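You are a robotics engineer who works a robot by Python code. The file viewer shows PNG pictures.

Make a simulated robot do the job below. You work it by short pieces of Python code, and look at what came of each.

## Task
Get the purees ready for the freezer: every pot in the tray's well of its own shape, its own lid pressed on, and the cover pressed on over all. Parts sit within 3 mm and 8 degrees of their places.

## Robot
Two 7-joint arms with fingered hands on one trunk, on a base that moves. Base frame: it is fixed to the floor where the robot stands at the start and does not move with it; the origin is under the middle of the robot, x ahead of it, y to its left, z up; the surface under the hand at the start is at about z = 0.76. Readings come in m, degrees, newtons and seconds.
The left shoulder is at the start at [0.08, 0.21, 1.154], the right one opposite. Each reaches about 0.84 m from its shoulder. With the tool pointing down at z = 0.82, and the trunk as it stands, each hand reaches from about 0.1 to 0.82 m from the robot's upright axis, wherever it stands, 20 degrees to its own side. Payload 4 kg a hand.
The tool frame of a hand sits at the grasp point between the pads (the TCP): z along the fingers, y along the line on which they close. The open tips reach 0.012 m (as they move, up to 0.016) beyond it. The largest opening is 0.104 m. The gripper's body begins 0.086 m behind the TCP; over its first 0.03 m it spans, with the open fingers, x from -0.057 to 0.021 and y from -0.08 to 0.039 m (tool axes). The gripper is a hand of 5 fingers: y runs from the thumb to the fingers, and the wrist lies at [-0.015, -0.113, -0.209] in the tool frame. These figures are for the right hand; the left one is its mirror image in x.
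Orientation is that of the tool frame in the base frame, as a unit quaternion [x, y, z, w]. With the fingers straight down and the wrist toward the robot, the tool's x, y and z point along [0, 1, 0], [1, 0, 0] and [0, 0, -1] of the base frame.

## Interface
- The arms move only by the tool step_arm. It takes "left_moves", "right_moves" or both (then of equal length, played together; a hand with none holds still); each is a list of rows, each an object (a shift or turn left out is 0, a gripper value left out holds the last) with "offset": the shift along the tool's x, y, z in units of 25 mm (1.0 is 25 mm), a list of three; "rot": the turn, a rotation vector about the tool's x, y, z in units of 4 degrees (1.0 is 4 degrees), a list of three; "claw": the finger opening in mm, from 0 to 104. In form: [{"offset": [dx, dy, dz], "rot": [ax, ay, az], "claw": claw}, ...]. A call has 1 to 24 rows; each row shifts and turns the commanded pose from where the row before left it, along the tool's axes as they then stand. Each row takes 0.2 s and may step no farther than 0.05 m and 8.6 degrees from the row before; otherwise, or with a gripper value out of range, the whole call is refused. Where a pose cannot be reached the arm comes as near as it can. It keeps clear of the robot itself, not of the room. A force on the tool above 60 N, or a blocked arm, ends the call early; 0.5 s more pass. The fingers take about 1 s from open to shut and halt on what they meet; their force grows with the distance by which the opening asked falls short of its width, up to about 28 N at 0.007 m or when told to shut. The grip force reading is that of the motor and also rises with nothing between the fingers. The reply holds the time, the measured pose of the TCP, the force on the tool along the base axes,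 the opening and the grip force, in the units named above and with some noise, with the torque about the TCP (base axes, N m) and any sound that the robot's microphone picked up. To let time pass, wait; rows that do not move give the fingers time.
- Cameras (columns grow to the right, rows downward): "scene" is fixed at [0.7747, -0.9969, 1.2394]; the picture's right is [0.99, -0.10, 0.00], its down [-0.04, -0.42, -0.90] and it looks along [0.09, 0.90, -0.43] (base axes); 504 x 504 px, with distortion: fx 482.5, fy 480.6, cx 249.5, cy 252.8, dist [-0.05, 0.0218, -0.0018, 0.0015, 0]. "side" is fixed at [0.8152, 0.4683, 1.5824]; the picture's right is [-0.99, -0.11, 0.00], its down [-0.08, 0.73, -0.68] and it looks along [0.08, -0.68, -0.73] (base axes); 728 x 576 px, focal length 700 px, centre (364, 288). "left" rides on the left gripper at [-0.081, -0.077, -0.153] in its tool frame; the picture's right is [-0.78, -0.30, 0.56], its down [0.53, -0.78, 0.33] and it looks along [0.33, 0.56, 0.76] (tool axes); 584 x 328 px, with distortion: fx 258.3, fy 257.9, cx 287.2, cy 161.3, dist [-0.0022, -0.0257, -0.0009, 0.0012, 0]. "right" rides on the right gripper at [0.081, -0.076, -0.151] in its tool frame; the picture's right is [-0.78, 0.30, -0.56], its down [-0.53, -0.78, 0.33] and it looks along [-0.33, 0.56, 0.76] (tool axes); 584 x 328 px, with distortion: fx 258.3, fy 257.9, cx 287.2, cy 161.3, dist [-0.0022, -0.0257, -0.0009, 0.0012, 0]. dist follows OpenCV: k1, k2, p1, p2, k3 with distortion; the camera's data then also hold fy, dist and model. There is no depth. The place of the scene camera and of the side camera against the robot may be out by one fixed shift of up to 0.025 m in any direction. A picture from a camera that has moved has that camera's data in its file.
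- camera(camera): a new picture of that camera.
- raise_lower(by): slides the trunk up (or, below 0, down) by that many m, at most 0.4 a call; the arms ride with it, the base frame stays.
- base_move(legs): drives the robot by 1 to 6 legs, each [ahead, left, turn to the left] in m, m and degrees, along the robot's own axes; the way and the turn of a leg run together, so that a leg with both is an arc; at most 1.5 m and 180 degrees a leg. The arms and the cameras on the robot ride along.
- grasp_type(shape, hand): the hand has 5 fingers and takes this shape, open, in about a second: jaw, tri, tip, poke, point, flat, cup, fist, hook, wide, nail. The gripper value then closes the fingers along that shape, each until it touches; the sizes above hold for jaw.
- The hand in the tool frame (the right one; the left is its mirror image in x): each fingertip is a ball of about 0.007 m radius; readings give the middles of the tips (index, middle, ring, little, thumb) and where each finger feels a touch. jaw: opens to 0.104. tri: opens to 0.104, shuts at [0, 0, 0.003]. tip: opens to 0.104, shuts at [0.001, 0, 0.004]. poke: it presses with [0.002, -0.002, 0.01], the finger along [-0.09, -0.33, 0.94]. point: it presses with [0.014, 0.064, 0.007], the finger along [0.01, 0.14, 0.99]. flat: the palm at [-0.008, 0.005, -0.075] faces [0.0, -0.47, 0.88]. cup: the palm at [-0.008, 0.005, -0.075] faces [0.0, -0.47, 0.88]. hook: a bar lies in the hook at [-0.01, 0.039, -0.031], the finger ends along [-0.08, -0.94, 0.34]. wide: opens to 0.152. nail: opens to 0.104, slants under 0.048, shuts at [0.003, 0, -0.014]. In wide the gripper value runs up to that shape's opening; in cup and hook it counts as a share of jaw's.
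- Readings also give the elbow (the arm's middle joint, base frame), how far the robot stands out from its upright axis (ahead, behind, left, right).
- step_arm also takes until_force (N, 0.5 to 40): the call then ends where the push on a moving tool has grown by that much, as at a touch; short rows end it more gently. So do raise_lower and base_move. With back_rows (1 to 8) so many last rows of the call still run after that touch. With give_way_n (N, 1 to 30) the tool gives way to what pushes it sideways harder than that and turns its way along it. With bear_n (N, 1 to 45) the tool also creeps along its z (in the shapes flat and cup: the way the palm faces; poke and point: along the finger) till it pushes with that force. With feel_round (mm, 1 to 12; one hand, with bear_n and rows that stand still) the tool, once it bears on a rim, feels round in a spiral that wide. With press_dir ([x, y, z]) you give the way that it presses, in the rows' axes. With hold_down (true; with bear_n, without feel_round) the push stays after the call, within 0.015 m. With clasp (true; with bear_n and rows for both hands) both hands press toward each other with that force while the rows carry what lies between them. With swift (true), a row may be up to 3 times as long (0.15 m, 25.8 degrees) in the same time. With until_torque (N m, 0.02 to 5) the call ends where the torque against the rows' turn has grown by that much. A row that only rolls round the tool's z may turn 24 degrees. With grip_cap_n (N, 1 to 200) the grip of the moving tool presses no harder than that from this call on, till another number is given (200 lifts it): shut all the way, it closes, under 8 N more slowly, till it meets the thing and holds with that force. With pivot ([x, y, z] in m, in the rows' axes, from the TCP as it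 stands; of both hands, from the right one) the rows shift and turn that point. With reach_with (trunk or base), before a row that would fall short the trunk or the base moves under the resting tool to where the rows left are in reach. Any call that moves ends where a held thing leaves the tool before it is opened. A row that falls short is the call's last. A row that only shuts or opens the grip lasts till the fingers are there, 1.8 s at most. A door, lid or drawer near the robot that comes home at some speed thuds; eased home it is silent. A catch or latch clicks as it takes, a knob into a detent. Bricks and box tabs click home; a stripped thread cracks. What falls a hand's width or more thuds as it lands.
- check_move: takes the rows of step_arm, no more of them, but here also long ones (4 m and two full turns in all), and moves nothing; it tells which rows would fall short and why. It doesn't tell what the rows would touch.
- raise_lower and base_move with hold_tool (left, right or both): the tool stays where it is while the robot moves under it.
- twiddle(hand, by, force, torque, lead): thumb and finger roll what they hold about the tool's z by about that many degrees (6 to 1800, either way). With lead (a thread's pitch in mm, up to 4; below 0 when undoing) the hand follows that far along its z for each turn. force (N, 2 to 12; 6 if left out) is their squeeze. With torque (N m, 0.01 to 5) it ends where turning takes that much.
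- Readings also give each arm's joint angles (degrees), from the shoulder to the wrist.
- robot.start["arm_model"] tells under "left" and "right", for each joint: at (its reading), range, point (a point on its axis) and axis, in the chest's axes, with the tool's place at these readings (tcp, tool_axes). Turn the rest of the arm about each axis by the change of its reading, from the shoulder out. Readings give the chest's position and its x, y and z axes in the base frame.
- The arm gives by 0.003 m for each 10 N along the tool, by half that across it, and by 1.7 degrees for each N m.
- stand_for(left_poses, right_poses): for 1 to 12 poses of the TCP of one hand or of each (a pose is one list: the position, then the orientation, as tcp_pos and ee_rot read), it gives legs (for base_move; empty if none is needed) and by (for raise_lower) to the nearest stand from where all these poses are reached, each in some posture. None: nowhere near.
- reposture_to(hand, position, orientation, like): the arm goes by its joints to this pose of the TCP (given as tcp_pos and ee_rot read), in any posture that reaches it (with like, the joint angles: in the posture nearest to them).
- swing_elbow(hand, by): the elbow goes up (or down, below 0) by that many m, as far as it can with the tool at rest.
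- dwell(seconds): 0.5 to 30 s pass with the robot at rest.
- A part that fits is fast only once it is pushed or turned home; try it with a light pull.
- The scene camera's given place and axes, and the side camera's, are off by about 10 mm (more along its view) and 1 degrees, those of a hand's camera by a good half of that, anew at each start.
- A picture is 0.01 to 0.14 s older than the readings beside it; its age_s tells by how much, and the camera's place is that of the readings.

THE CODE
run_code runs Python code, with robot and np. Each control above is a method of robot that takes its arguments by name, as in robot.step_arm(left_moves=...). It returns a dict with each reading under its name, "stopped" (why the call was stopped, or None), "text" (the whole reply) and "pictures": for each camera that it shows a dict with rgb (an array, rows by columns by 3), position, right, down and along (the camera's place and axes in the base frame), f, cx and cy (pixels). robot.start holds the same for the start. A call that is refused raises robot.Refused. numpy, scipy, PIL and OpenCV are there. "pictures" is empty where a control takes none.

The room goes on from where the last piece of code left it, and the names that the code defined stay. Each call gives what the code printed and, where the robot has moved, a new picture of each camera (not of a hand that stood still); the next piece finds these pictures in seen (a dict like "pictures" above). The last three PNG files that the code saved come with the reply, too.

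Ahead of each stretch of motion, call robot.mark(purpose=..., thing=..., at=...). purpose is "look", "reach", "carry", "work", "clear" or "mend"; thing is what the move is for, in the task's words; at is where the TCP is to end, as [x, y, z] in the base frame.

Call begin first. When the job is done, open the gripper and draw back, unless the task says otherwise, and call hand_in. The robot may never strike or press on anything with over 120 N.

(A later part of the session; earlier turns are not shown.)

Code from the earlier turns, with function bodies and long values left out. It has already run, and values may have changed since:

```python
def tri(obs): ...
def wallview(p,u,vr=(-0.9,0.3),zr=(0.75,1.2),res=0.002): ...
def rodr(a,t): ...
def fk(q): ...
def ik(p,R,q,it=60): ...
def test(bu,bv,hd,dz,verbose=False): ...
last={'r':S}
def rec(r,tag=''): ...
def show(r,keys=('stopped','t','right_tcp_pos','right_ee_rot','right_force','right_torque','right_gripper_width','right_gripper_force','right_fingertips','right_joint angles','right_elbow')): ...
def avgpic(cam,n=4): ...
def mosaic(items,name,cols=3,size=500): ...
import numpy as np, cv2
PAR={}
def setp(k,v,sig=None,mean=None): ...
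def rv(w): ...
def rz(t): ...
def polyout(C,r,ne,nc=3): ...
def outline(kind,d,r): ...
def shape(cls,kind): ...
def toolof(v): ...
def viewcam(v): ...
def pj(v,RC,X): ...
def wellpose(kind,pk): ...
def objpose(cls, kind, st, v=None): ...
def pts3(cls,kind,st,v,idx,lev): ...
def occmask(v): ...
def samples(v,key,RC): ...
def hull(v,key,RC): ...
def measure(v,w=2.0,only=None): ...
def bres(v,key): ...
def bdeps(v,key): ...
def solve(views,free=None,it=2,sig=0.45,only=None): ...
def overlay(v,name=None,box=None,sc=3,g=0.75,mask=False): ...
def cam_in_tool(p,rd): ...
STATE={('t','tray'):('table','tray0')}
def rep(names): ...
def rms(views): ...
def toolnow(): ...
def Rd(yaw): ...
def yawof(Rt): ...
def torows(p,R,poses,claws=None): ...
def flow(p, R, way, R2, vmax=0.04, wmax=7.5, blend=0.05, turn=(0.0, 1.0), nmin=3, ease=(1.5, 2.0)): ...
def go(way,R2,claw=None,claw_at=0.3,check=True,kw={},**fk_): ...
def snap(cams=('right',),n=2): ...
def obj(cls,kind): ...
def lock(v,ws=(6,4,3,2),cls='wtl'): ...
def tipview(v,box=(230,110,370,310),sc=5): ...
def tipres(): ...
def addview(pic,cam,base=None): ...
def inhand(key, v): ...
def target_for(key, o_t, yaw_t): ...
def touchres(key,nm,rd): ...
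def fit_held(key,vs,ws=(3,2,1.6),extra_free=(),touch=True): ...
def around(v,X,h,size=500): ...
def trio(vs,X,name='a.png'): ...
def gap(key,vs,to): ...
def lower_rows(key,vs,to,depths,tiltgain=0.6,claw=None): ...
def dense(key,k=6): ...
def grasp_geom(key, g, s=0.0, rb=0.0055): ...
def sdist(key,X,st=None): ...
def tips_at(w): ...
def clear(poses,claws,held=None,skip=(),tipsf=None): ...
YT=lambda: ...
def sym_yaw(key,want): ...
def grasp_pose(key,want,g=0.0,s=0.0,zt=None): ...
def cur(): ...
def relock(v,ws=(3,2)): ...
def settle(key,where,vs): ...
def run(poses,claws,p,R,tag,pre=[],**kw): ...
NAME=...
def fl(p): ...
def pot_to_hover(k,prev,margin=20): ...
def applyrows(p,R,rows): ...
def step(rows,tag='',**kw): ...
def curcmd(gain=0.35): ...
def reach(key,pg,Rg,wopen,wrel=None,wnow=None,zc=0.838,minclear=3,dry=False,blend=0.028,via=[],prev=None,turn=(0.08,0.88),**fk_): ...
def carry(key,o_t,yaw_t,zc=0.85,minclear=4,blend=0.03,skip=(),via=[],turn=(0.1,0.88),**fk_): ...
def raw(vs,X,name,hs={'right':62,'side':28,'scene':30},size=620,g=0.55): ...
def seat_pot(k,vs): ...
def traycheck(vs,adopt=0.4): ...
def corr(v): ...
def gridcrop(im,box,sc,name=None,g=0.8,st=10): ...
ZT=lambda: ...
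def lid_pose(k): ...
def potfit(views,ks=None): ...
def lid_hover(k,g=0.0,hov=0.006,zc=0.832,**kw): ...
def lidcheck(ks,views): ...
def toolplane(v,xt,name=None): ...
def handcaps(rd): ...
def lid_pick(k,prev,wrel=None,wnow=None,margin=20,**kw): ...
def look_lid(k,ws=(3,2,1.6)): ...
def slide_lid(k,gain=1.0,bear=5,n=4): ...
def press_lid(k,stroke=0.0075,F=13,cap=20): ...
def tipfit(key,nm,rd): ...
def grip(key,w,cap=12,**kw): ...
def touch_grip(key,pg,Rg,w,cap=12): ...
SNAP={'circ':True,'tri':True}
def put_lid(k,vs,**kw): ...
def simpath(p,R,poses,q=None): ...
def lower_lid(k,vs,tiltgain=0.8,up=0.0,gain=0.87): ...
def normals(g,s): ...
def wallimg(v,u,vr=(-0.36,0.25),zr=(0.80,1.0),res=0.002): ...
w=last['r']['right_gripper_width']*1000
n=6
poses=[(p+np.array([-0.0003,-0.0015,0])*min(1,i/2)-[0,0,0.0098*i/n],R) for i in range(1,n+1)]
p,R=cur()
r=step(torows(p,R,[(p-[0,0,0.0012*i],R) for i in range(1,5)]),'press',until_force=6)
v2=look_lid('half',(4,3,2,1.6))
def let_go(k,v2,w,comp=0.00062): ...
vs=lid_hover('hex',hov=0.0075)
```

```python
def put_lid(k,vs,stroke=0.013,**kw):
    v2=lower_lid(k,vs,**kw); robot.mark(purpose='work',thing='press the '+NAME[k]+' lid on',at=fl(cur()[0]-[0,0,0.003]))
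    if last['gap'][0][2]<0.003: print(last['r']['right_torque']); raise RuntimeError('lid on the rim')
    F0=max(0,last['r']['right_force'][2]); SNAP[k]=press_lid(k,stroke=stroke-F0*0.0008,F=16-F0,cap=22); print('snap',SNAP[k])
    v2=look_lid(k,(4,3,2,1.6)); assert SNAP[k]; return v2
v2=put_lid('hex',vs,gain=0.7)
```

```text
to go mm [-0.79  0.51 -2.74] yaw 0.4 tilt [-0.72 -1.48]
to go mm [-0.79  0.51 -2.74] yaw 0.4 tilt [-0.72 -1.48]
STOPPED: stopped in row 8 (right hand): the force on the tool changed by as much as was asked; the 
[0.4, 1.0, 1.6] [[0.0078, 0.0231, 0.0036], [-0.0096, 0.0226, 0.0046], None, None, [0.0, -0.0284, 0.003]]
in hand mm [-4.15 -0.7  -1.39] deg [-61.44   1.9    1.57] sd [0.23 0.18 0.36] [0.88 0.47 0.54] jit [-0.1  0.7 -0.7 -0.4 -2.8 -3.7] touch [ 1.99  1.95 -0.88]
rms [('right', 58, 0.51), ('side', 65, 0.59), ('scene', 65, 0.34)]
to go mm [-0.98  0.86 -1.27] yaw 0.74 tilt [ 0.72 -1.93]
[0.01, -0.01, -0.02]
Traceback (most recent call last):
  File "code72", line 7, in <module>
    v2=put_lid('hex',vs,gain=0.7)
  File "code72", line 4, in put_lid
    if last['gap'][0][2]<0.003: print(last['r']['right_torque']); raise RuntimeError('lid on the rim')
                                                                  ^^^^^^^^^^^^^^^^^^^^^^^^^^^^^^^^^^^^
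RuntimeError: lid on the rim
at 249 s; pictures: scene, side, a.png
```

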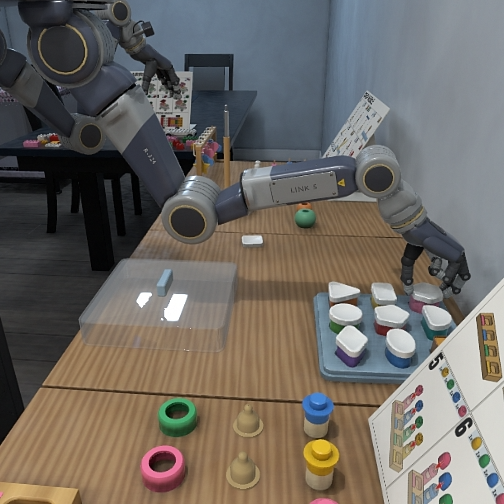

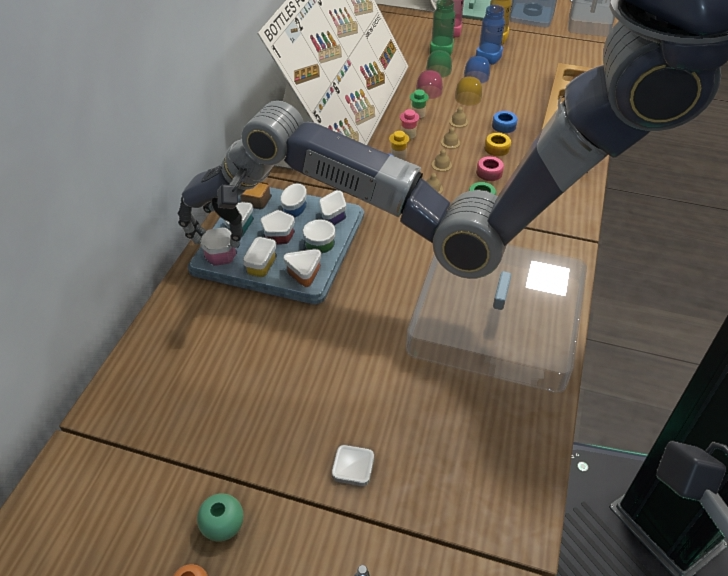

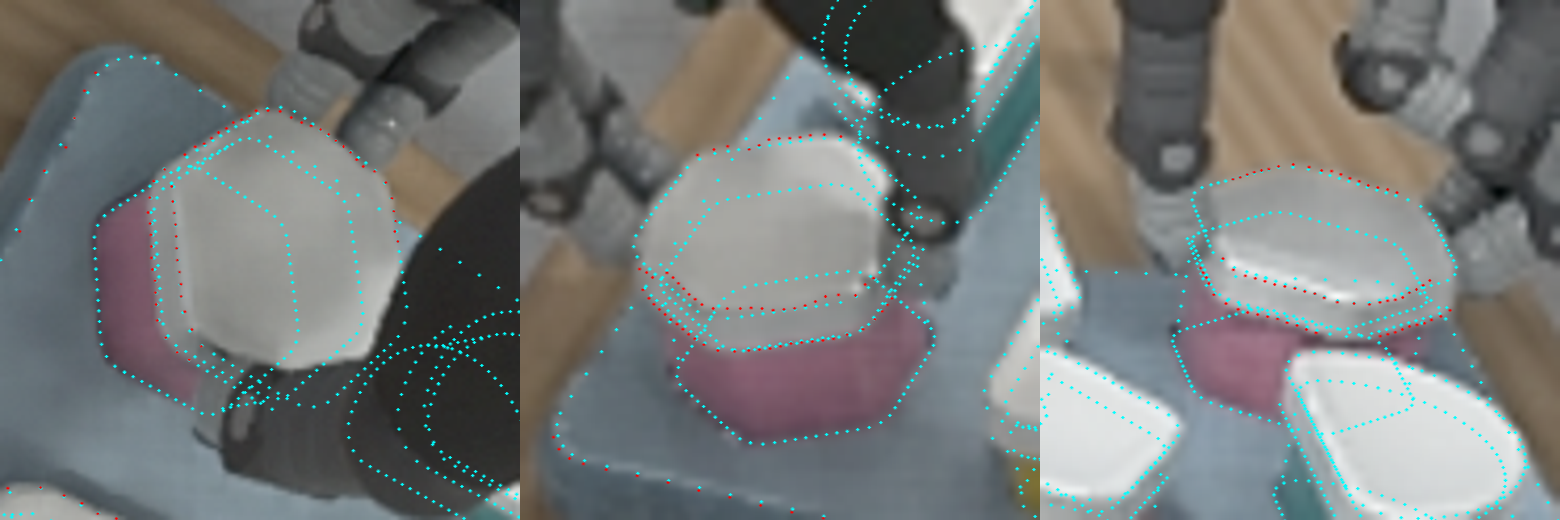

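```python
v2=slide_lid('hex',gain=1.35,bear=3.5); print(last['r']['right_torque'])
```

```text
[0.3, -0.1, 2.7] [[0.0081, 0.0225, 0.006], [-0.0091, 0.0229, 0.0041], None, None, [-0.0009, -0.028, 0.0026]]
in hand mm [-3.91 -0.88 -1.71] deg [-60.93  -0.22   1.12] sd [0.23 0.19 0.37] [0.88 0.52 0.58] jit [ 0.1 -0.4 -1.9  0.8 -3.6 -4.6] touch [ 1.25  1.89 -1.03]
rms [('right', 55, 0.43), ('side', 65, 0.4), ('scene', 57, 0.44)]
to go mm [ 0.35 -0.19  4.02] yaw -0.69 tilt [0.37 0.18]
[0.0, -0.05, 0.01]
at 251 s; pictures: scene, right, side, a.png
```

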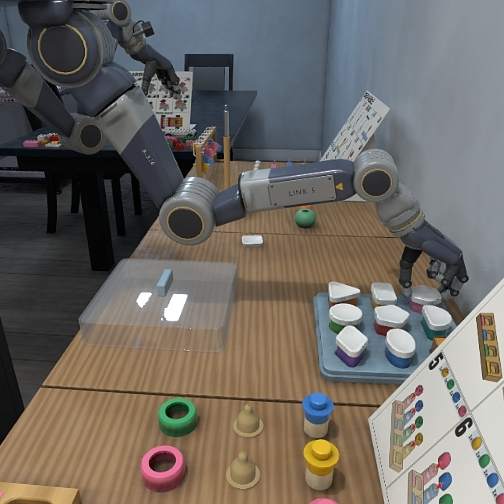

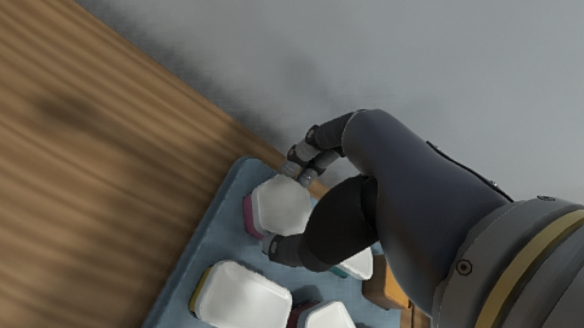

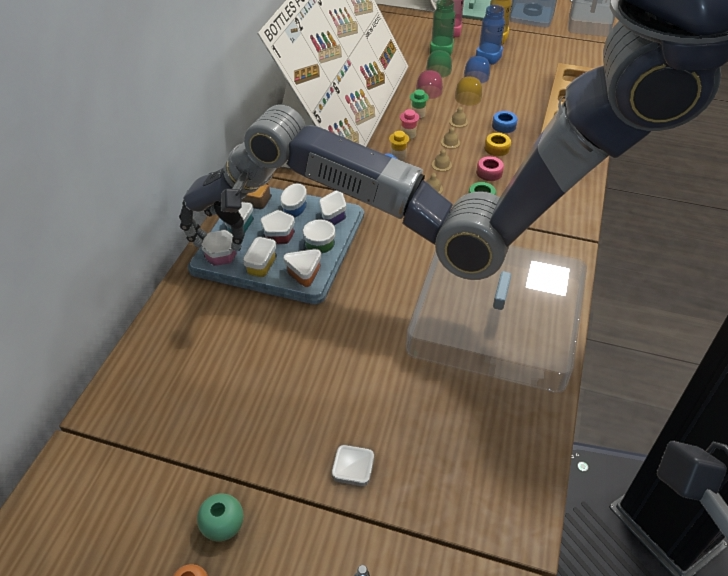

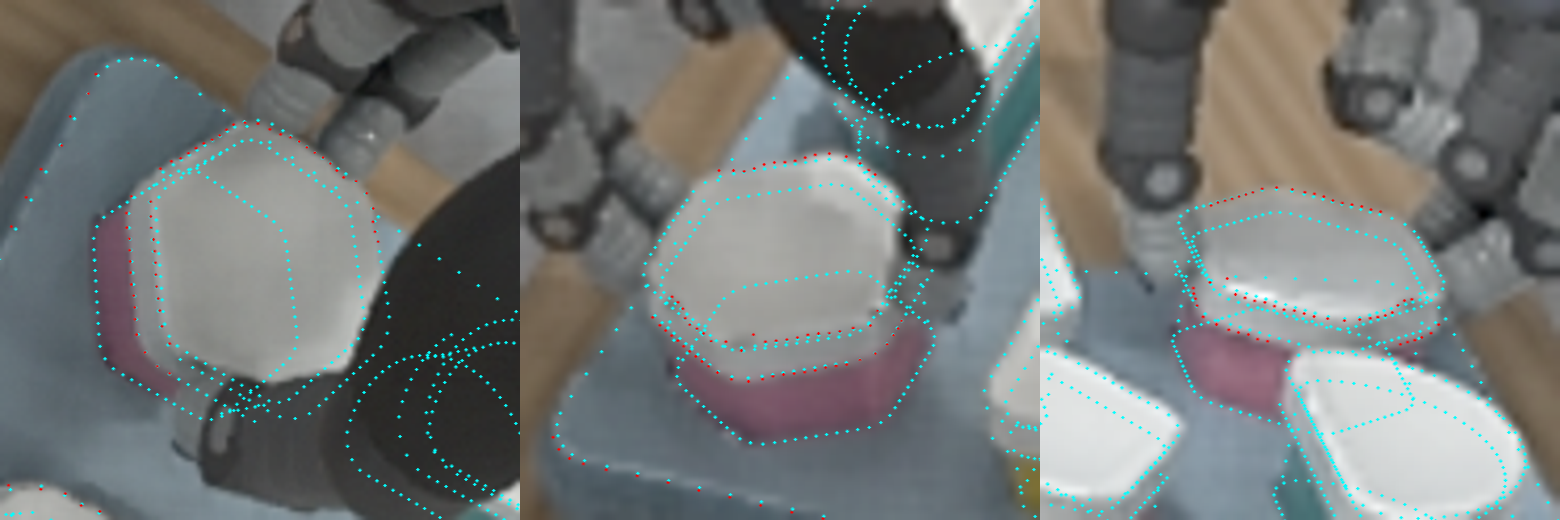

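```python
SNAP['hex']=press_lid('hex',stroke=0.0115,F=13.5,cap=22); v2=look_lid('hex',(4,3,2,1.6)); assert SNAP['hex']
let_go('hex',v2,57,0.00074)
vg=lid_pick('sq',('l','hex'),wnow=57,margin=20,minclear=0)
vs=lid_hover('sq',hov=0.009)
```

```text
TEXT: ['heard: snap']
F [-1.5, -0.9, 15.0] dz -1.1 width 0.041 22.3 [[0.0075, 0.0216, 0.0044], [-0.0071, 0.0215, 0.0025], None, None, [-0.0002, -0.0269, 0.0027]] t 252.4
in hand mm [-4.27 -0.78  0.69] deg [-60.36   0.31   1.46] sd [0.24 0.18 0.38] [0.92 0.55 0.55] jit [-0.2 -0.3 -0.6 -1.  -3.4 -2.3] touch [ 0.85  0.79 -2.55]
rms [('right', 53, 0.4), ('side', 59, 0.48), ('scene', 52, 0.3)]
to go mm [-0.68 -0.5   4.33] yaw -1.16 tilt [-0.06 -0.23]
let go dz 2.5 [0.3, -0.8, 0.3] None
  seen-cmd deg [ 0.26  0.12 -0.03]
clear {'p_hex': 4.2, 'l_sq': 9.2, 'l_rect': 10.1, 'p_rect': 14.6}
reach rows 15 t 257.7 elbow [ 0.612 -0.223  0.893] chest z 1.1949 F [0.5, -0.2, -0.4] joints [-6.0, 7.0, -11.0, 97.0, -31.0, -84.0, 58.0]
  landed mm [-1.3  0.6 -1.1] deg [-0.08 -0.34 -0.1 ] reading [-0.9  1.3  0.3]
STOPPED: stopped in row 7 (right hand): the force on the tool changed by as much as was asked; the 
touch at [-0.4 -0.8  0.8] [0.0, -0.2, 0.0] None
width 0.0428 expected 44.2 force 12.5 touch [[0.0092, 0.0223, 0.0046], [-0.0088, 0.0219, 0.0031], None, None, [0.0015, -0.0279, 0.0047]]
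in hand mm [-2.94  0.68 -2.72] deg [-0.52 -0.09  0.71] sd [0.33 0.25 0.64] [0.58 0.77 0.72] jit [ 0.2 -0.7  0.2  1.4 -2.8 -0.7] touch [1.43 1.18 1.18]
rms [('right', 58, 0.33)]
  seen-cmd deg [-0.02 -0.27 -0.15]
clear {'l_half': 15.5, 'l_pent': 16.2, 'l_tri': 16.2, 'l_rect': 16.6}
carry rows 19 t 265.3 elbow [ 0.78  -0.273  0.96 ] chest z 1.1945 F [-0.2, -0.4, 1.3] joints [56.0, 42.0, 24.0, 61.0, 2.0, -66.0, -30.0]
  landed mm [-0.7  0.3 -2. ] deg [ 0.06 -0.3   0.14] reading [-0.9 -0.3 -1.5]
width 0.0427 12.1 [[0.0092, 0.0219, 0.0043], [-0.009, 0.0218, 0.0033], None, None, [-0.0007, -0.0257, 0.0035]]
in hand mm [-2.97  1.12 -2.14] deg [-0.8  -0.89  1.71] sd [0.21 0.17 0.34] [0.53 0.55 0.64] jit [ 0.4  0.2  0.9  2.   0.9 -0.9] touch [ 1.05  1.18 -1.1 ]
rms [('right', 56, 0.43), ('side', 55, 0.43), ('scene', 15, 0.71)]
to go mm [ 0.68 -0.78 -7.67] yaw 0.12 tilt [0.94 0.57]
at 265 s; pictures: scene, right, side, b.png, a.png
```

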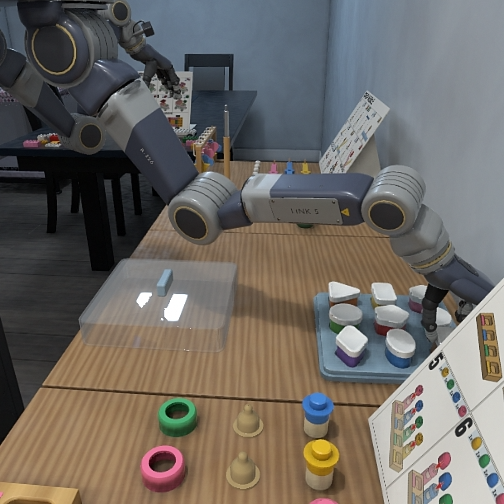

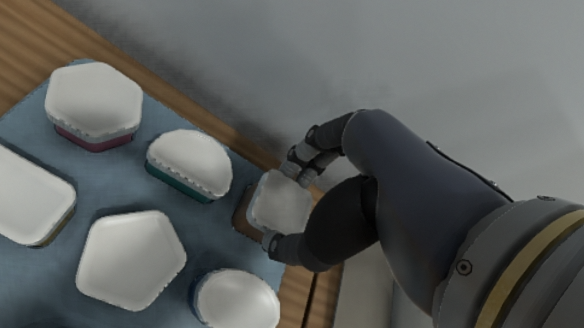

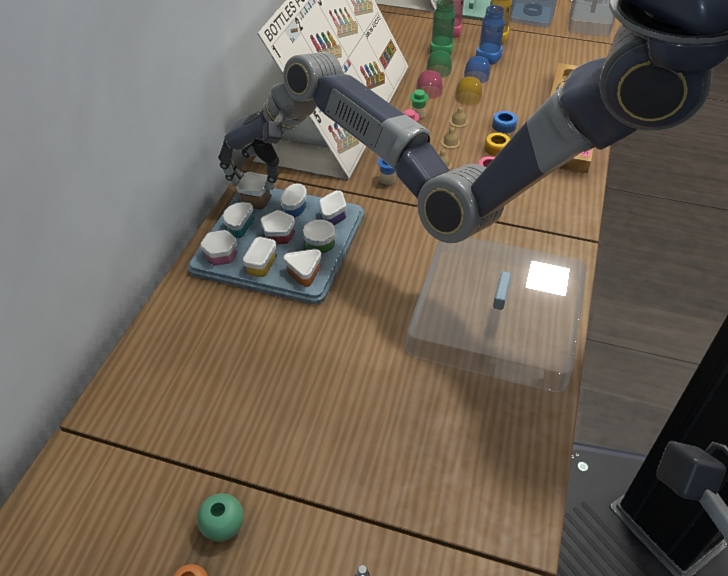

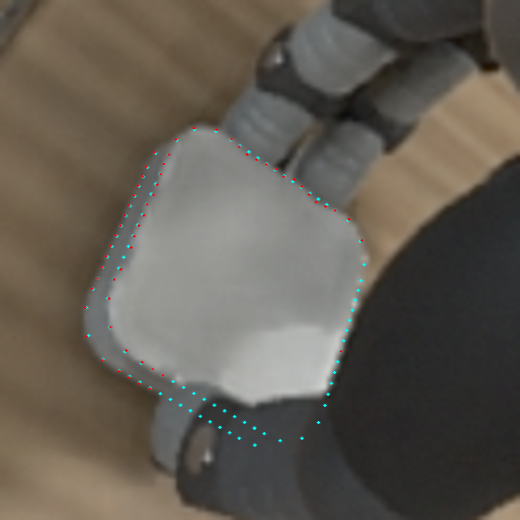

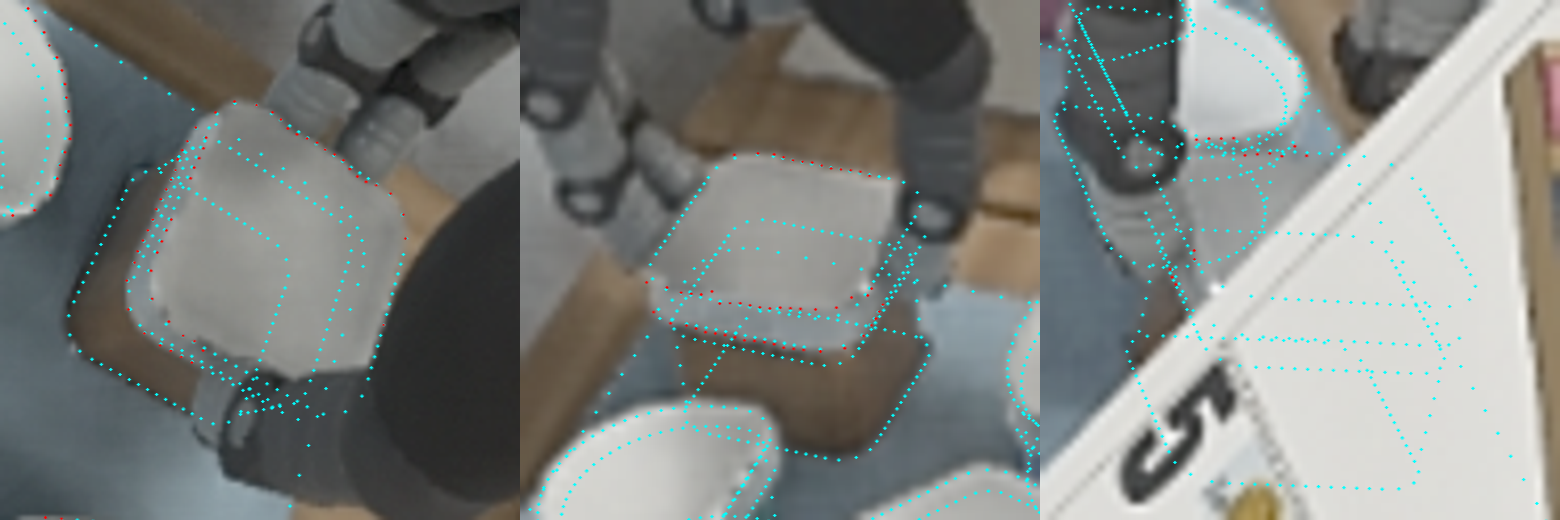

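```python
t_old=PAR[STATE[('t','tray')][1]].copy(); w_old=obj('w','sq')[0]; traycheck(vs,0.35); PAR[STATE[('p','sq')][1]][:2]+=(obj('w','sq')[0]-w_old)[:2]
v2=put_lid('sq',vs,gain=0.85,stroke=0.014)
```

```text
tray shift mm [0.31 0.25] deg 0.1 sd [0.11 0.14 1.53]
to go mm [ 1.13 -0.43 -7.67] yaw 0.12 tilt [0.94 0.57]
to go mm [ 1.13 -0.43 -7.67] yaw 0.12 tilt [0.94 0.57]
STOPPED: stopped in row 6 (right hand): the force on the tool changed by as much as was asked; the 
[0.7, 0.6, 1.2] [[0.009, 0.0221, 0.0047], [-0.0088, 0.0224, 0.0034], None, None, [0.0001, -0.0253, 0.0037]]
in hand mm [-2.5   0.67 -2.33] deg [-0.52 -1.99  2.3 ] sd [0.22 0.16 0.32] [0.58 0.62 0.66] jit [-0.1 -0.2  1.  -0.2  1.3 -1.6] touch [ 0.84  1.26 -1.03]
rms [('right', 55, 0.48), ('side', 57, 0.43), ('scene', 7, 0.88)]
to go mm [-2.66  1.24 -2.23] yaw -0.08 tilt [1.27 1.18]
[0.04, 0.04, -0.01]
Traceback (most recent call last):
  File "code75", line 3, in <module>
    v2=put_lid('sq',vs,gain=0.85,stroke=0.014)
  File "code72", line 4, in put_lid
    if last['gap'][0][2]<0.003: print(last['r']['right_torque']); raise RuntimeError('lid on the rim')
                                                                  ^^^^^^^^^^^^^^^^^^^^^^^^^^^^^^^^^^^^
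RuntimeError: lid on the rim
at 267 s; pictures: scene, right, side, a.png
```

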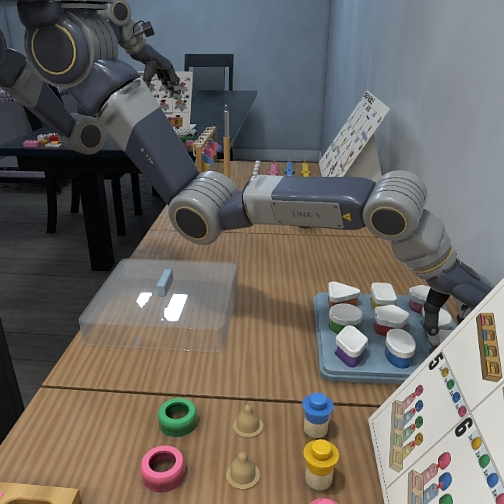

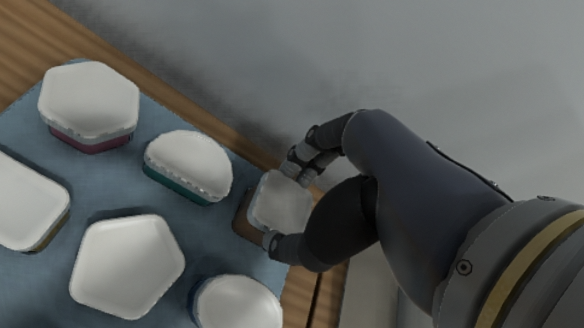

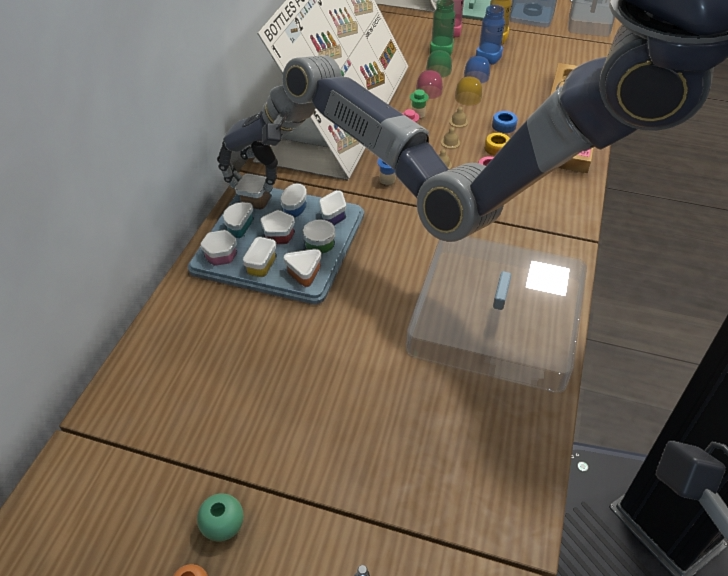

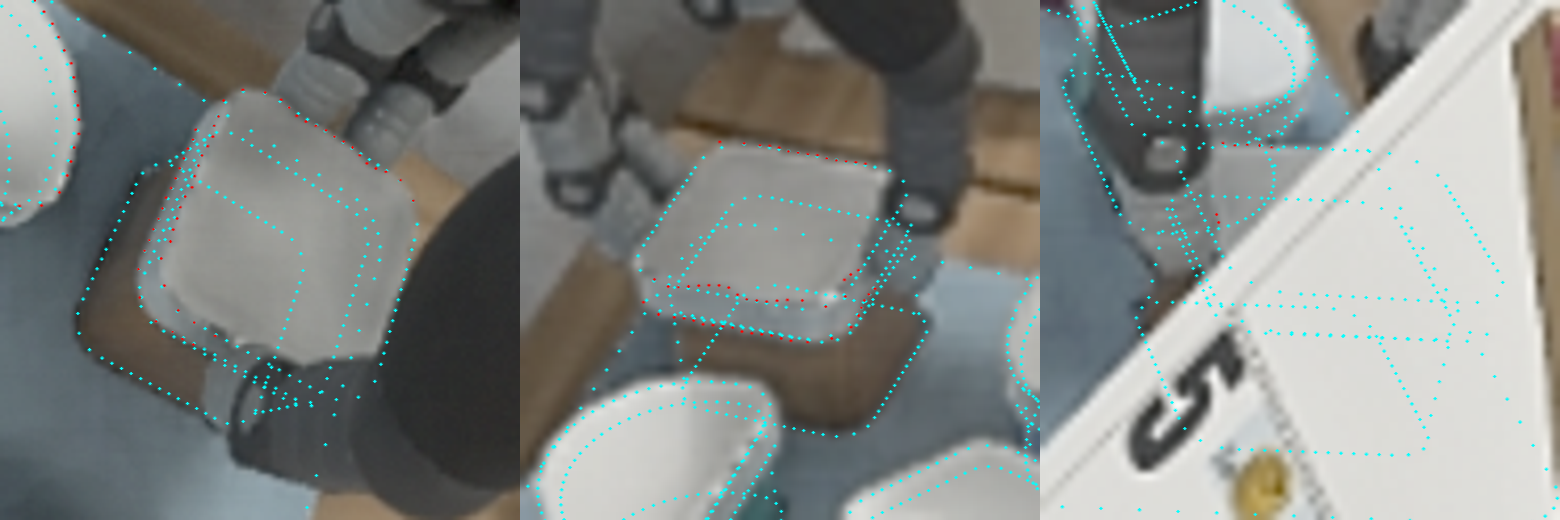

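```python
import inspect
v2=slide_lid('sq',gain=1.15,bear=3.5)
print(last['gap'])
```

```text
[-0.5, 0.3, 0.9] [[0.0087, 0.022, 0.0043], [-0.0096, 0.0218, 0.0046], None, None, [-0.0003, -0.0263, 0.0029]]
in hand mm [-2.61  0.54 -2.99] deg [-0.75 -0.2   1.05] sd [0.21 0.15 0.3 ] [0.53 0.58 0.67] jit [-0.3  0.4 -0.2  1.3 -0.6 -0.4] touch [ 0.77  0.81 -0.08]
rms [('right', 55, 0.43), ('side', 56, 0.48), ('scene', 7, 0.23)]
to go mm [ 0.88 -0.04  2.21] yaw 0.11 tilt [-0.24 -0.37]
(array([ 0.0009, -0.    ,  0.0022]), np.float64(0.0020022558266338253), array([[ 0.9829,  0.1842, -0.0042],
       [-0.1842,  0.9829, -0.0065],
       [ 0.0029,  0.0072,  1.    ]]), array([ 1.1249, -0.4604,  0.7985]))
at 269 s; pictures: scene, right, side, a.png
```

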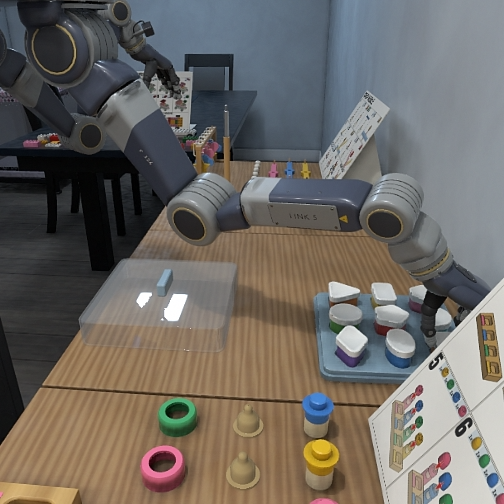

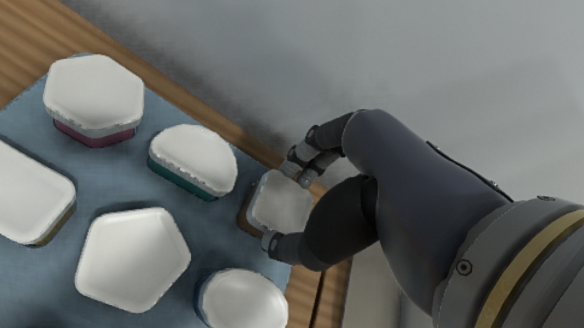

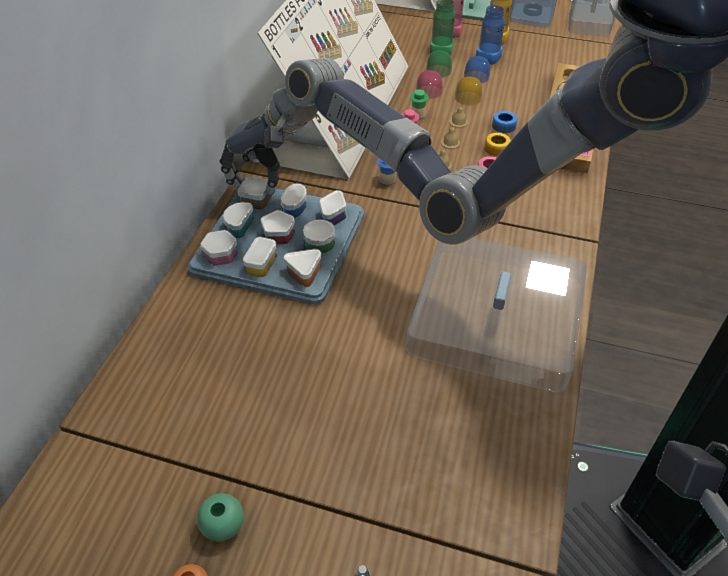

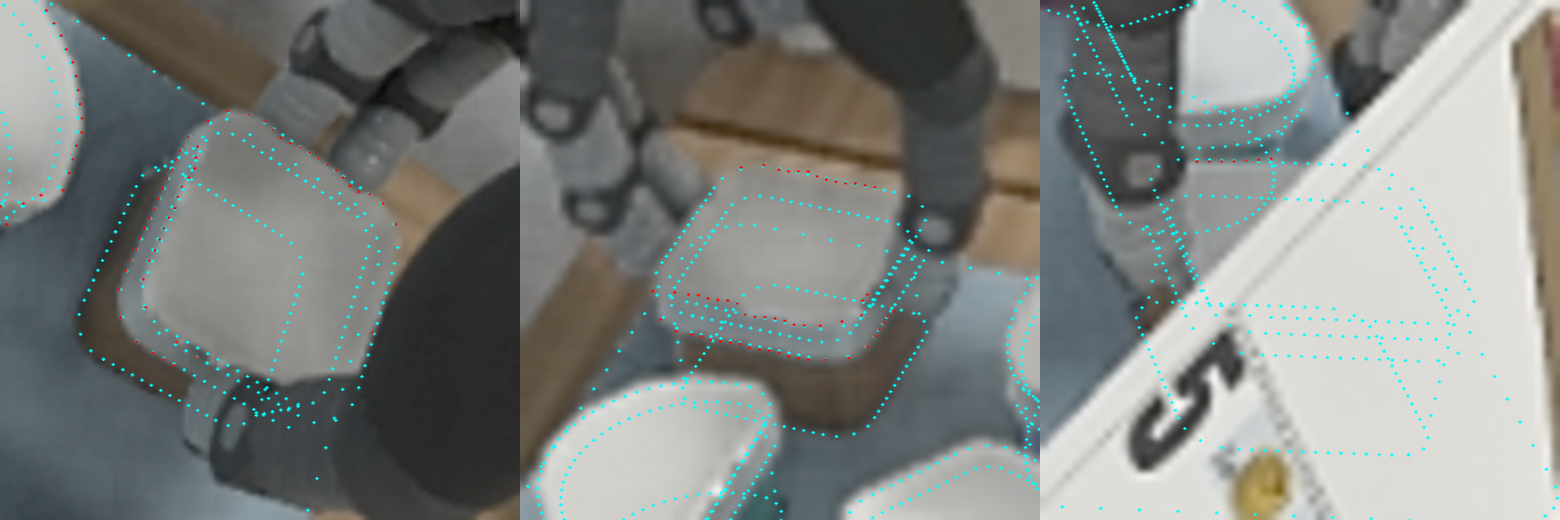

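```python
SNAP['sq']=press_lid('sq',stroke=0.0135,F=13.5,cap=22)
print(SNAP['sq'])
v2=look_lid('sq',(4,3,2,1.6))
print(last['r']['text'])
```

```text
TEXT: ['heard: snap']
F [-0.1, -0.1, 12.5] dz -3.8 width 0.0376 21.8 [[0.0073, 0.0225, 0.0047], [-0.0093, 0.0216, 0.0029], None, None, [-0.0012, -0.0259, 0.0028]] t 270.5
True
in hand mm [-2.99  0.59 -1.21] deg [ 0.43 -1.3   1.75] sd [0.27 0.22 0.47] [0.56 0.67 0.72] jit [-0.2  0.3  0.9  1.5  1.6 -0.1] touch [ 1.88  0.8  -0.89]
rms [('right', 54, 0.47), ('side', 54, 0.44)]
to go mm [0.21 0.5  4.1 ] yaw -1.01 tilt [0.02 0.86]
t: 270.5
left_tcp_pos: [0.6776, 0.3737, 1.0455]
left_ee_rot: [0.425, 0.905, -0.002, 0.0]
left_force: [-0.3, 0.0, 1.0]
left_torque: [0.0, -0.03, 0.0]
left_gripper_width: 0.1034
left_gripper_force: 0.0
left_shape: jaw
left_fingertips: [[-0.007, 0.0581, 0.0033], [0.0114, 0.0591, 0.0042], [0.028, 0.0599, 0.0007], [0.0439, 0.0565, -0.0181], [-0.0001, -0.0584, 0.0018]]
left_joint angles: [1.9, 48.8, -0.6, 103.2, 1.4, -115.1, -0.4]
left_elbow: [0.4868, 0.2328, 0.9826]
right_tcp_pos: [1.1282, -0.4634, 0.8059]
right_ee_rot: [0.766, 0.643, 0.014, 0.01]
right_force: [-0.1, -0.1, 12.5]
right_torque: [0.02, 0.07, 0.05]
right_gripper_width: 0.0376
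right_gripper_force: 21.8
right_shape: tri
right_fingertips: [[0.0092, 0.0259, 0.0039], [-0.0092, 0.0263, 0.003], [-0.0248, -0.0038, -0.066], [-0.0371, -0.0065, -0.0704], [-0.0007, -0.0308, 0.0027]]
right_touch: [[0.0073, 0.0225, 0.0047], [-0.0093, 0.0216, 0.0029], -, -, [-0.0012, -0.0259, 0.0028]]
right_joint angles: [56.0, 40.9, 24.8, 58.9, 3.4, -62.7, -31.0]
right_elbow: [0.7773, -0.2768, 0.9575]
right joints allow a turn about the tool's z of: [100.0, -60.0]
trunk travel left (down, up): [-0.57, 0.27]
robot x, y, heading: [0.4031, -0.1235, 39.7]
stands out: [0.607, 0.27, 0.278, 0.785]
chest position: [0.4004, -0.1206, 1.195]
chest axes: [[0.7685, 0.6398, -0.0014], [-0.6398, 0.7685, -0.001], [0.0004, 0.0016, 1.0]]
heard: snap
at 271 s; pictures: scene, right, side, a.png
```

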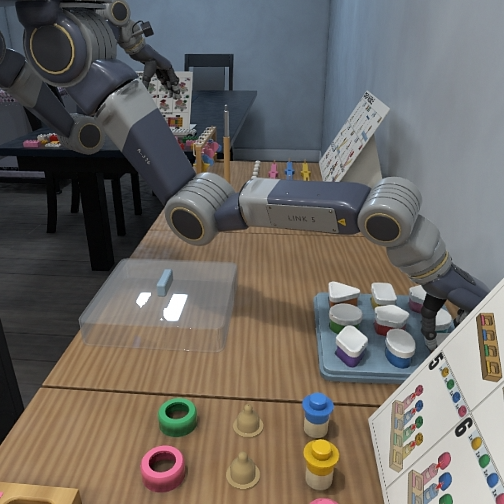

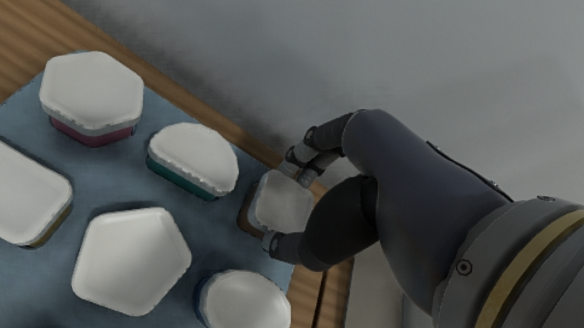

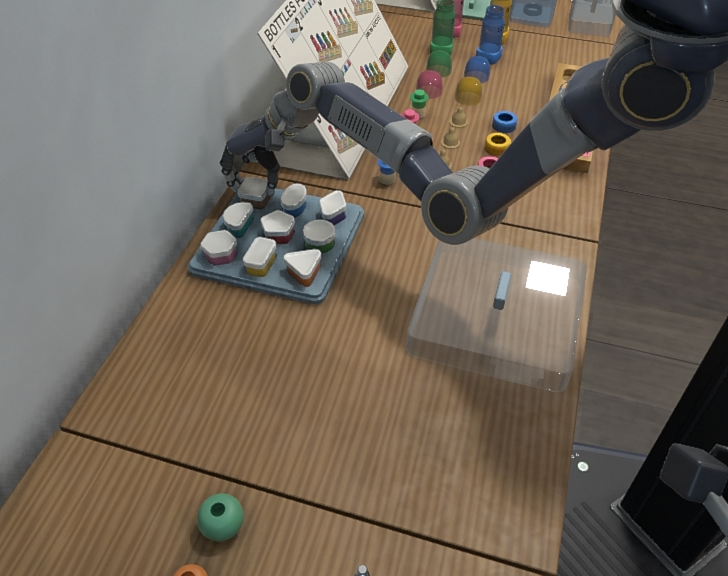

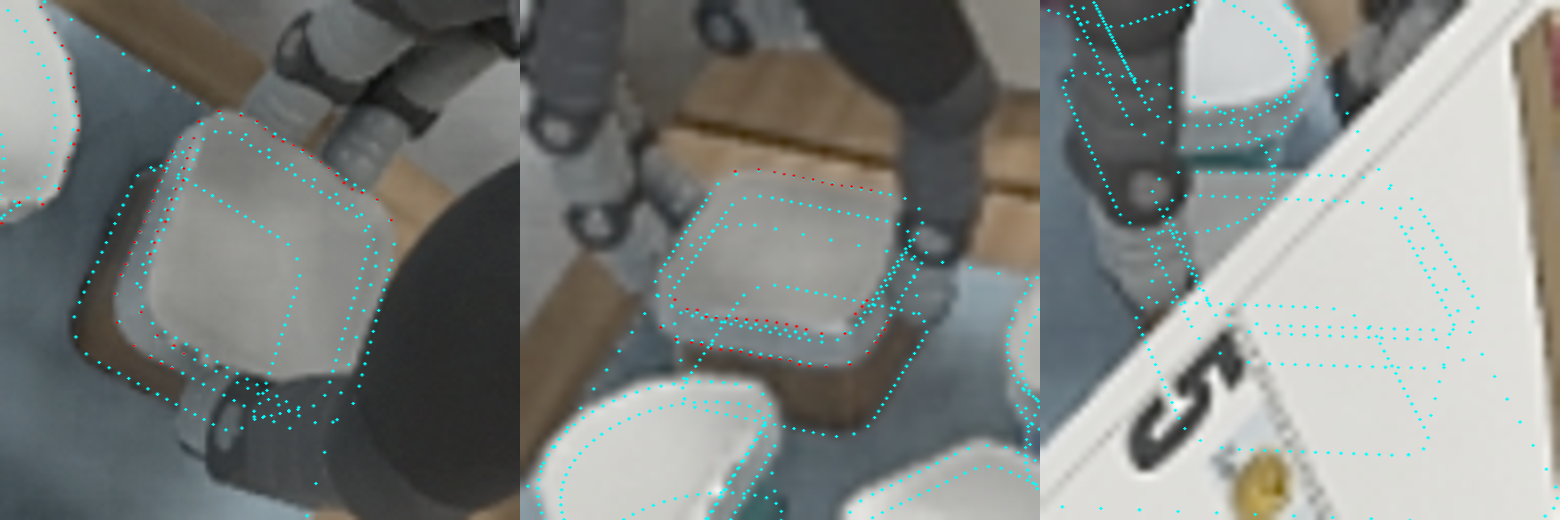

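```python
out=let_go('sq',v2,56,0.00074)
print(out)
print(last['r']['right_tcp_pos'],last['r']['right_force'],last['r']['right_gripper_width'],last['r']['right_touch'])
print(cur())
```

```text
let go dz -0.4 [0.3, -0.1, 0.0] None
None
Traceback (most recent call last):
  File "code79", line 3, in <module>
    print(last['r']['right_tcp_pos'],last['r']['right_force'],last['r']['right_gripper_width'],last['r']['right_touch'])
                                                                                               ~~~~~~~~~^^^^^^^^^^^^^^^
KeyError: 'right_touch'
at 273 s; pictures: scene, right, side
```

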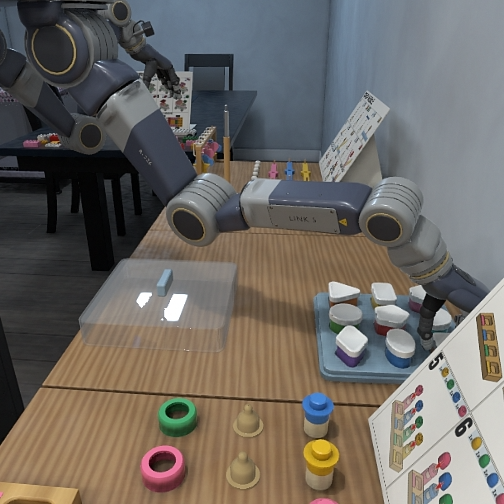

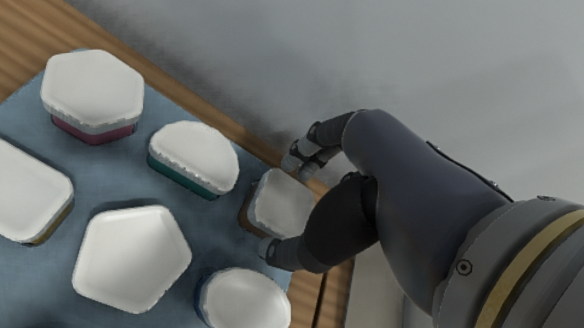

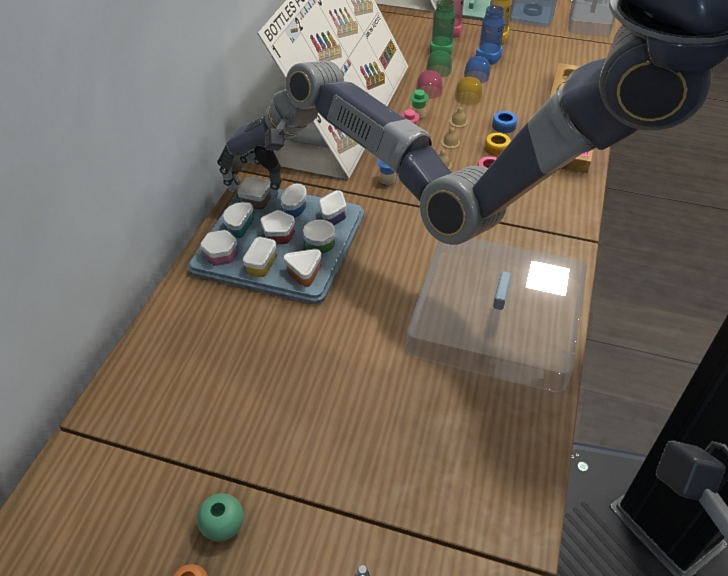

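```python
am=robot.start['arm_model']['right']
print(am)
print(Rd(0))
print(obj('t','tray'),obj('c','cover'))
print([k for k in PAR if not k.startswith(('p_','l_','w_'))])
print(last['r']['text'])
```

```text
{'at': [1.68, 43.68, 4.41, 103.72, 0.56, -110.37, -5.5], 'range': [[-107.0, 107.0], [-66.0, 124.0], [-147.0, 147.0], [2.0, 147.0], [-164.0, 164.0], [-115.0, 115.0], [-172.0, 172.0]], 'point': [[0.0765, -0.21, 0.0703], [0.0767, -0.21, 0.0003], [0.139, -0.2118, -0.0646], [0.2701, -0.2141, -0.2299], [0.3043, -0.2219, -0.1383], [0.4128, -0.2403, 0.0335], [0.4551, -0.2403, -0.0222]], 'axis': [[0.0029, 0.0, -1.0], [-0.0292, -0.9996, 0.0], [0.6924, -0.0202, -0.7212], [-0.0846, -0.995, -0.0533], [0.5318, -0.0904, 0.842], [-0.0764, -0.9954, -0.0586], [0.6055, 0.0004, -0.7958]], 'slides': [False, False, False, False, False, False, False], 'tcp': [0.5272, -0.2252, -0.1752], 'tool_axes': [[0.0001, 1.0, 0.0006], [1.0, -0.0001, 0.0046], [0.0046, 0.0006, -1.0]]}
[[ 0.  1.  0.]
 [ 1.  0.  0.]
 [ 0.  0. -1.]]
(array([ 1.0672, -0.3766,  0.7757]), np.float64(-0.17750653185095744)) (array([ 0.7051, -0.2548,  0.8025]), np.float64(-0.18417607597201072))
['cam_side', 'b_side_w', 'b_side_t', 'b_side_l', 'b_side_p', 'b_side_c', 'cam_scene', 'b_scene_w', 'b_scene_t', 'b_scene_l', 'b_scene_p', 'b_scene_c', 'cam_right', 'b_right_w', 'b_right_t', 'b_right_l', 'b_right_p', 'b_right_c', 'cam_left', 'b_left_w', 'b_left_t', 'b_left_l', 'b_left_p', 'b_left_c', 'pp', 'd_circ', 'd_oval', 'd_tri', 'd_pent', 'd_hex', 'd_sq', 'd_rect', 'd_rho', 'd_half', 'rc', 'off_w', 'off_l', 'd_tray', 'd_cover', 'ztab', 'h_p', 'h_l', 'h_t', 'h_c', 'floor', 'pitch', 'wo_tri', 'wo_circ', 'wo_rho', 'wo_rect', 'wo_pent', 'wo_oval', 'wo_hex', 'wo_half', 'wo_sq', 'tray0', 'base0', 'base1', 'jit2', 'jit3', 'jit4', 'jit5', 'jit6',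 'rc_p', 'rc_w', 'rc_l', 'pp_side', 'pp_scene', 'pp_right', 'pp_left', 'jit9', 'jit10', 'jit13', 'c_cover_0', 'jit16', 'jit17', 'jit18', 'jit21', 'jit24', 'jit25', 'jit26', 'jit29', 'jit32', 'jit35', 'jit36', 'jit37', 'jit40', 'jit43', 'jit44', 'jit45', 'jit48', 'jit51', 'jit52', 'jit53', 'tray53', 'jit56', 'jit59', 'jit60', 'jit61', 'jit64', 'jit67', 'jit68', 'jit69', 'jit72', 'jit75', 'jit76', 'jit77', 'jit80', 'jit83', 'tray84', 'jit86', 'jit87', 'jit88', 'jit91', 'jit94', 'jit97', 'tray97', 'jit100', 'tray100', 'jit103', 'jit104', 'jit105', 'jit106', 'jit109', 'jit112', 'jit115', 'jit118', 'jit119', 'jit120', 'jit121', 'jit122', 'tray122', 'jit125', 'jit128', 'jit131', 'jit132', 'jit133', 'jit134', 'jit135', 'jit138', 'jit141', 'jit144', 'jit145', 'jit146', 'jit147', 'jit148', 'jit151', 'jit154', 'jit157', 'jit160', 'jit161', 'jit162', 'jit163', 'jit164', 'jit167', 'jit170', 'jit173', 'jit174', 'jit175', 'jit176', 'jit177', 'jit180', 'jit183', 'jit186', 'jit189', 'jit192', 'jit195', 'jit198', 'jit201', 'jit202', 'jit203', 'jit204', 'jit205', 'jit208', 'jit211', 'jit214', 'jit217', 'jit218', 'jit219', 'jit220', 'jit221', 'tray221', 'jit224', 'jit227', 'jit230', 'jit233']
t: 272.5
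left_tcp_pos: [0.6805, 0.3726, 1.0474]
left_ee_rot: [0.425, 0.905, -0.001, -0.001]
left_force: [0.4, -0.5, 0.0]
left_torque: [-0.05, -0.01, 0.0]
left_gripper_width: 0.1034
left_gripper_force: 0.0
left_shape: jaw
left_fingertips: [[-0.007, 0.0581, 0.0033], [0.0114, 0.0591, 0.0042], [0.028, 0.0599, 0.0007], [0.0439, 0.0565, -0.0181], [-0.0001, -0.0584, 0.0018]]
left_joint angles: [1.9, 48.9, -0.5, 103.3, 1.4, -115.2, -0.4]
left_elbow: [0.4868, 0.2328, 0.9826]
right_tcp_pos: [1.1277, -0.4641, 0.8055]
right_ee_rot: [0.765, 0.644, 0.01, 0.006]
right_force: [0.3, -0.1, 0.0]
right_torque: [0.0, 0.02, -0.01]
right_gripper_width: 0.0569
right_gripper_force: 0.0
right_shape: tri
right_fingertips: [[0.009, 0.0355, 0.0042], [-0.0072, 0.0345, 0.0036], [-0.025, -0.0069, -0.0566], [-0.0376, -0.0077, -0.0629], [-0.0006, -0.0362, 0.003]]
right_joint angles: [56.0, 40.9, 24.8, 59.3, 3.3, -63.7, -30.9]
right_elbow: [0.7773, -0.2768, 0.9575]
right joints allow a turn about the tool's z of: [100.0, -60.0]
trunk travel left (down, up): [-0.57, 0.27]
robot x, y, heading: [0.4031, -0.1235, 39.7]
stands out: [0.607, 0.27, 0.275, 0.789]
chest position: [0.4044, -0.1212, 1.1957]
chest axes: [[0.7686, 0.6398, -0.0023], [-0.6398, 0.7686, 0.0012], [0.0026, 0.0006, 1.0]]
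at 273 s; pictures: none, as the robot has not moved
```

```python
q0=np.array(last['r']['right_joint angles'],float)
o=fk(q0)
print(type(o),[np.round(x,4) if hasattr(x,'shape') else x for x in o])
try:
    o=fk(np.radians(q0)); print([np.round(x,4) if hasattr(x,'shape') else x for x in o])
except Exception as e: print(e)
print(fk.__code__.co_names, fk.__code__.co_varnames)
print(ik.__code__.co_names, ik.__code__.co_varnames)
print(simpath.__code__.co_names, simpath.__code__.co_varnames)
from scipy.spatial.transform import Rotation as Rot
ct,cy=obj('c','cover'); tt,ty=obj('t','tray')
for dyaw in [0,90,-90,180]:
    Rg=Rd(cy+np.radians(dyaw)); Rp=Rd(ty+np.radians(dyaw))
    P=[list(np.r_[ct[:2],0.818])+list(Rot.from_matrix(Rg).as_quat()),list(np.r_[tt[:2],0.83])+list(Rot.from_matrix(Rp).as_quat())]
    P=[[float(x) for x in p] for p in P]
    try:
        r=robot.stand_for(right_poses=P); print(dyaw, r['text'] if isinstance(r,dict) else r)
    except Exception as e: print(dyaw,e)
```

```text
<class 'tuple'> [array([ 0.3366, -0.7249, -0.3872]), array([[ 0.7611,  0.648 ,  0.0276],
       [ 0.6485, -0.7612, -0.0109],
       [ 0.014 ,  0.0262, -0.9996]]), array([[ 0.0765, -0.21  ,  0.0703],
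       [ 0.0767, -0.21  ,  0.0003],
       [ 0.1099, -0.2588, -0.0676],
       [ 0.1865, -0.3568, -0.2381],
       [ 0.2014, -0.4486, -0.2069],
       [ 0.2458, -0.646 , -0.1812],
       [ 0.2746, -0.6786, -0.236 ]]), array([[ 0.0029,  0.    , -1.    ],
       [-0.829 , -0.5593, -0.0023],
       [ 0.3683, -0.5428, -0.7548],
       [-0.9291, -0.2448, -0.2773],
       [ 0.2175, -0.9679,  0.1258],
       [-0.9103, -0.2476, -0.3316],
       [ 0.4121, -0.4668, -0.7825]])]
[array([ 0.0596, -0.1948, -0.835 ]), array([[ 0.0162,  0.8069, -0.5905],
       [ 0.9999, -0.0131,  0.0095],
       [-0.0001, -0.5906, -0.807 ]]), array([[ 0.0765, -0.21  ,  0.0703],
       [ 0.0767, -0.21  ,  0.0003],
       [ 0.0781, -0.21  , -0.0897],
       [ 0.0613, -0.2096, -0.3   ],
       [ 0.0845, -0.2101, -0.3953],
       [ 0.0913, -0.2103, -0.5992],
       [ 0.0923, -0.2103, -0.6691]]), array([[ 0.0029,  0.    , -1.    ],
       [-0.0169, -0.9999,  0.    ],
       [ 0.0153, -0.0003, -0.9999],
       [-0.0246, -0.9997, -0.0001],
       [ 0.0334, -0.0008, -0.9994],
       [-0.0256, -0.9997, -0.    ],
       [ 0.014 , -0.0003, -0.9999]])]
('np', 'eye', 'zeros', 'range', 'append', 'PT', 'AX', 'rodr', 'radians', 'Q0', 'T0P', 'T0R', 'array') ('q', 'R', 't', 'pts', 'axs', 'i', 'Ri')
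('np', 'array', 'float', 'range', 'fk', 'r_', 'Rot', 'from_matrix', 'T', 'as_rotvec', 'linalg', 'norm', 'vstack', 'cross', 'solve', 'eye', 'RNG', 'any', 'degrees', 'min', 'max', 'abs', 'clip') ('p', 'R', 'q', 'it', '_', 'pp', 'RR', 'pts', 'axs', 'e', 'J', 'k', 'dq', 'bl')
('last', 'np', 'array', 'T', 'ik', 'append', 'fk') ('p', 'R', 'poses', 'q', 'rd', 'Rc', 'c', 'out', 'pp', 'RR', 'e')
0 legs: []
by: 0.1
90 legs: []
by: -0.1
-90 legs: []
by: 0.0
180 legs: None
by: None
at 273 s; pictures: scene, side
```

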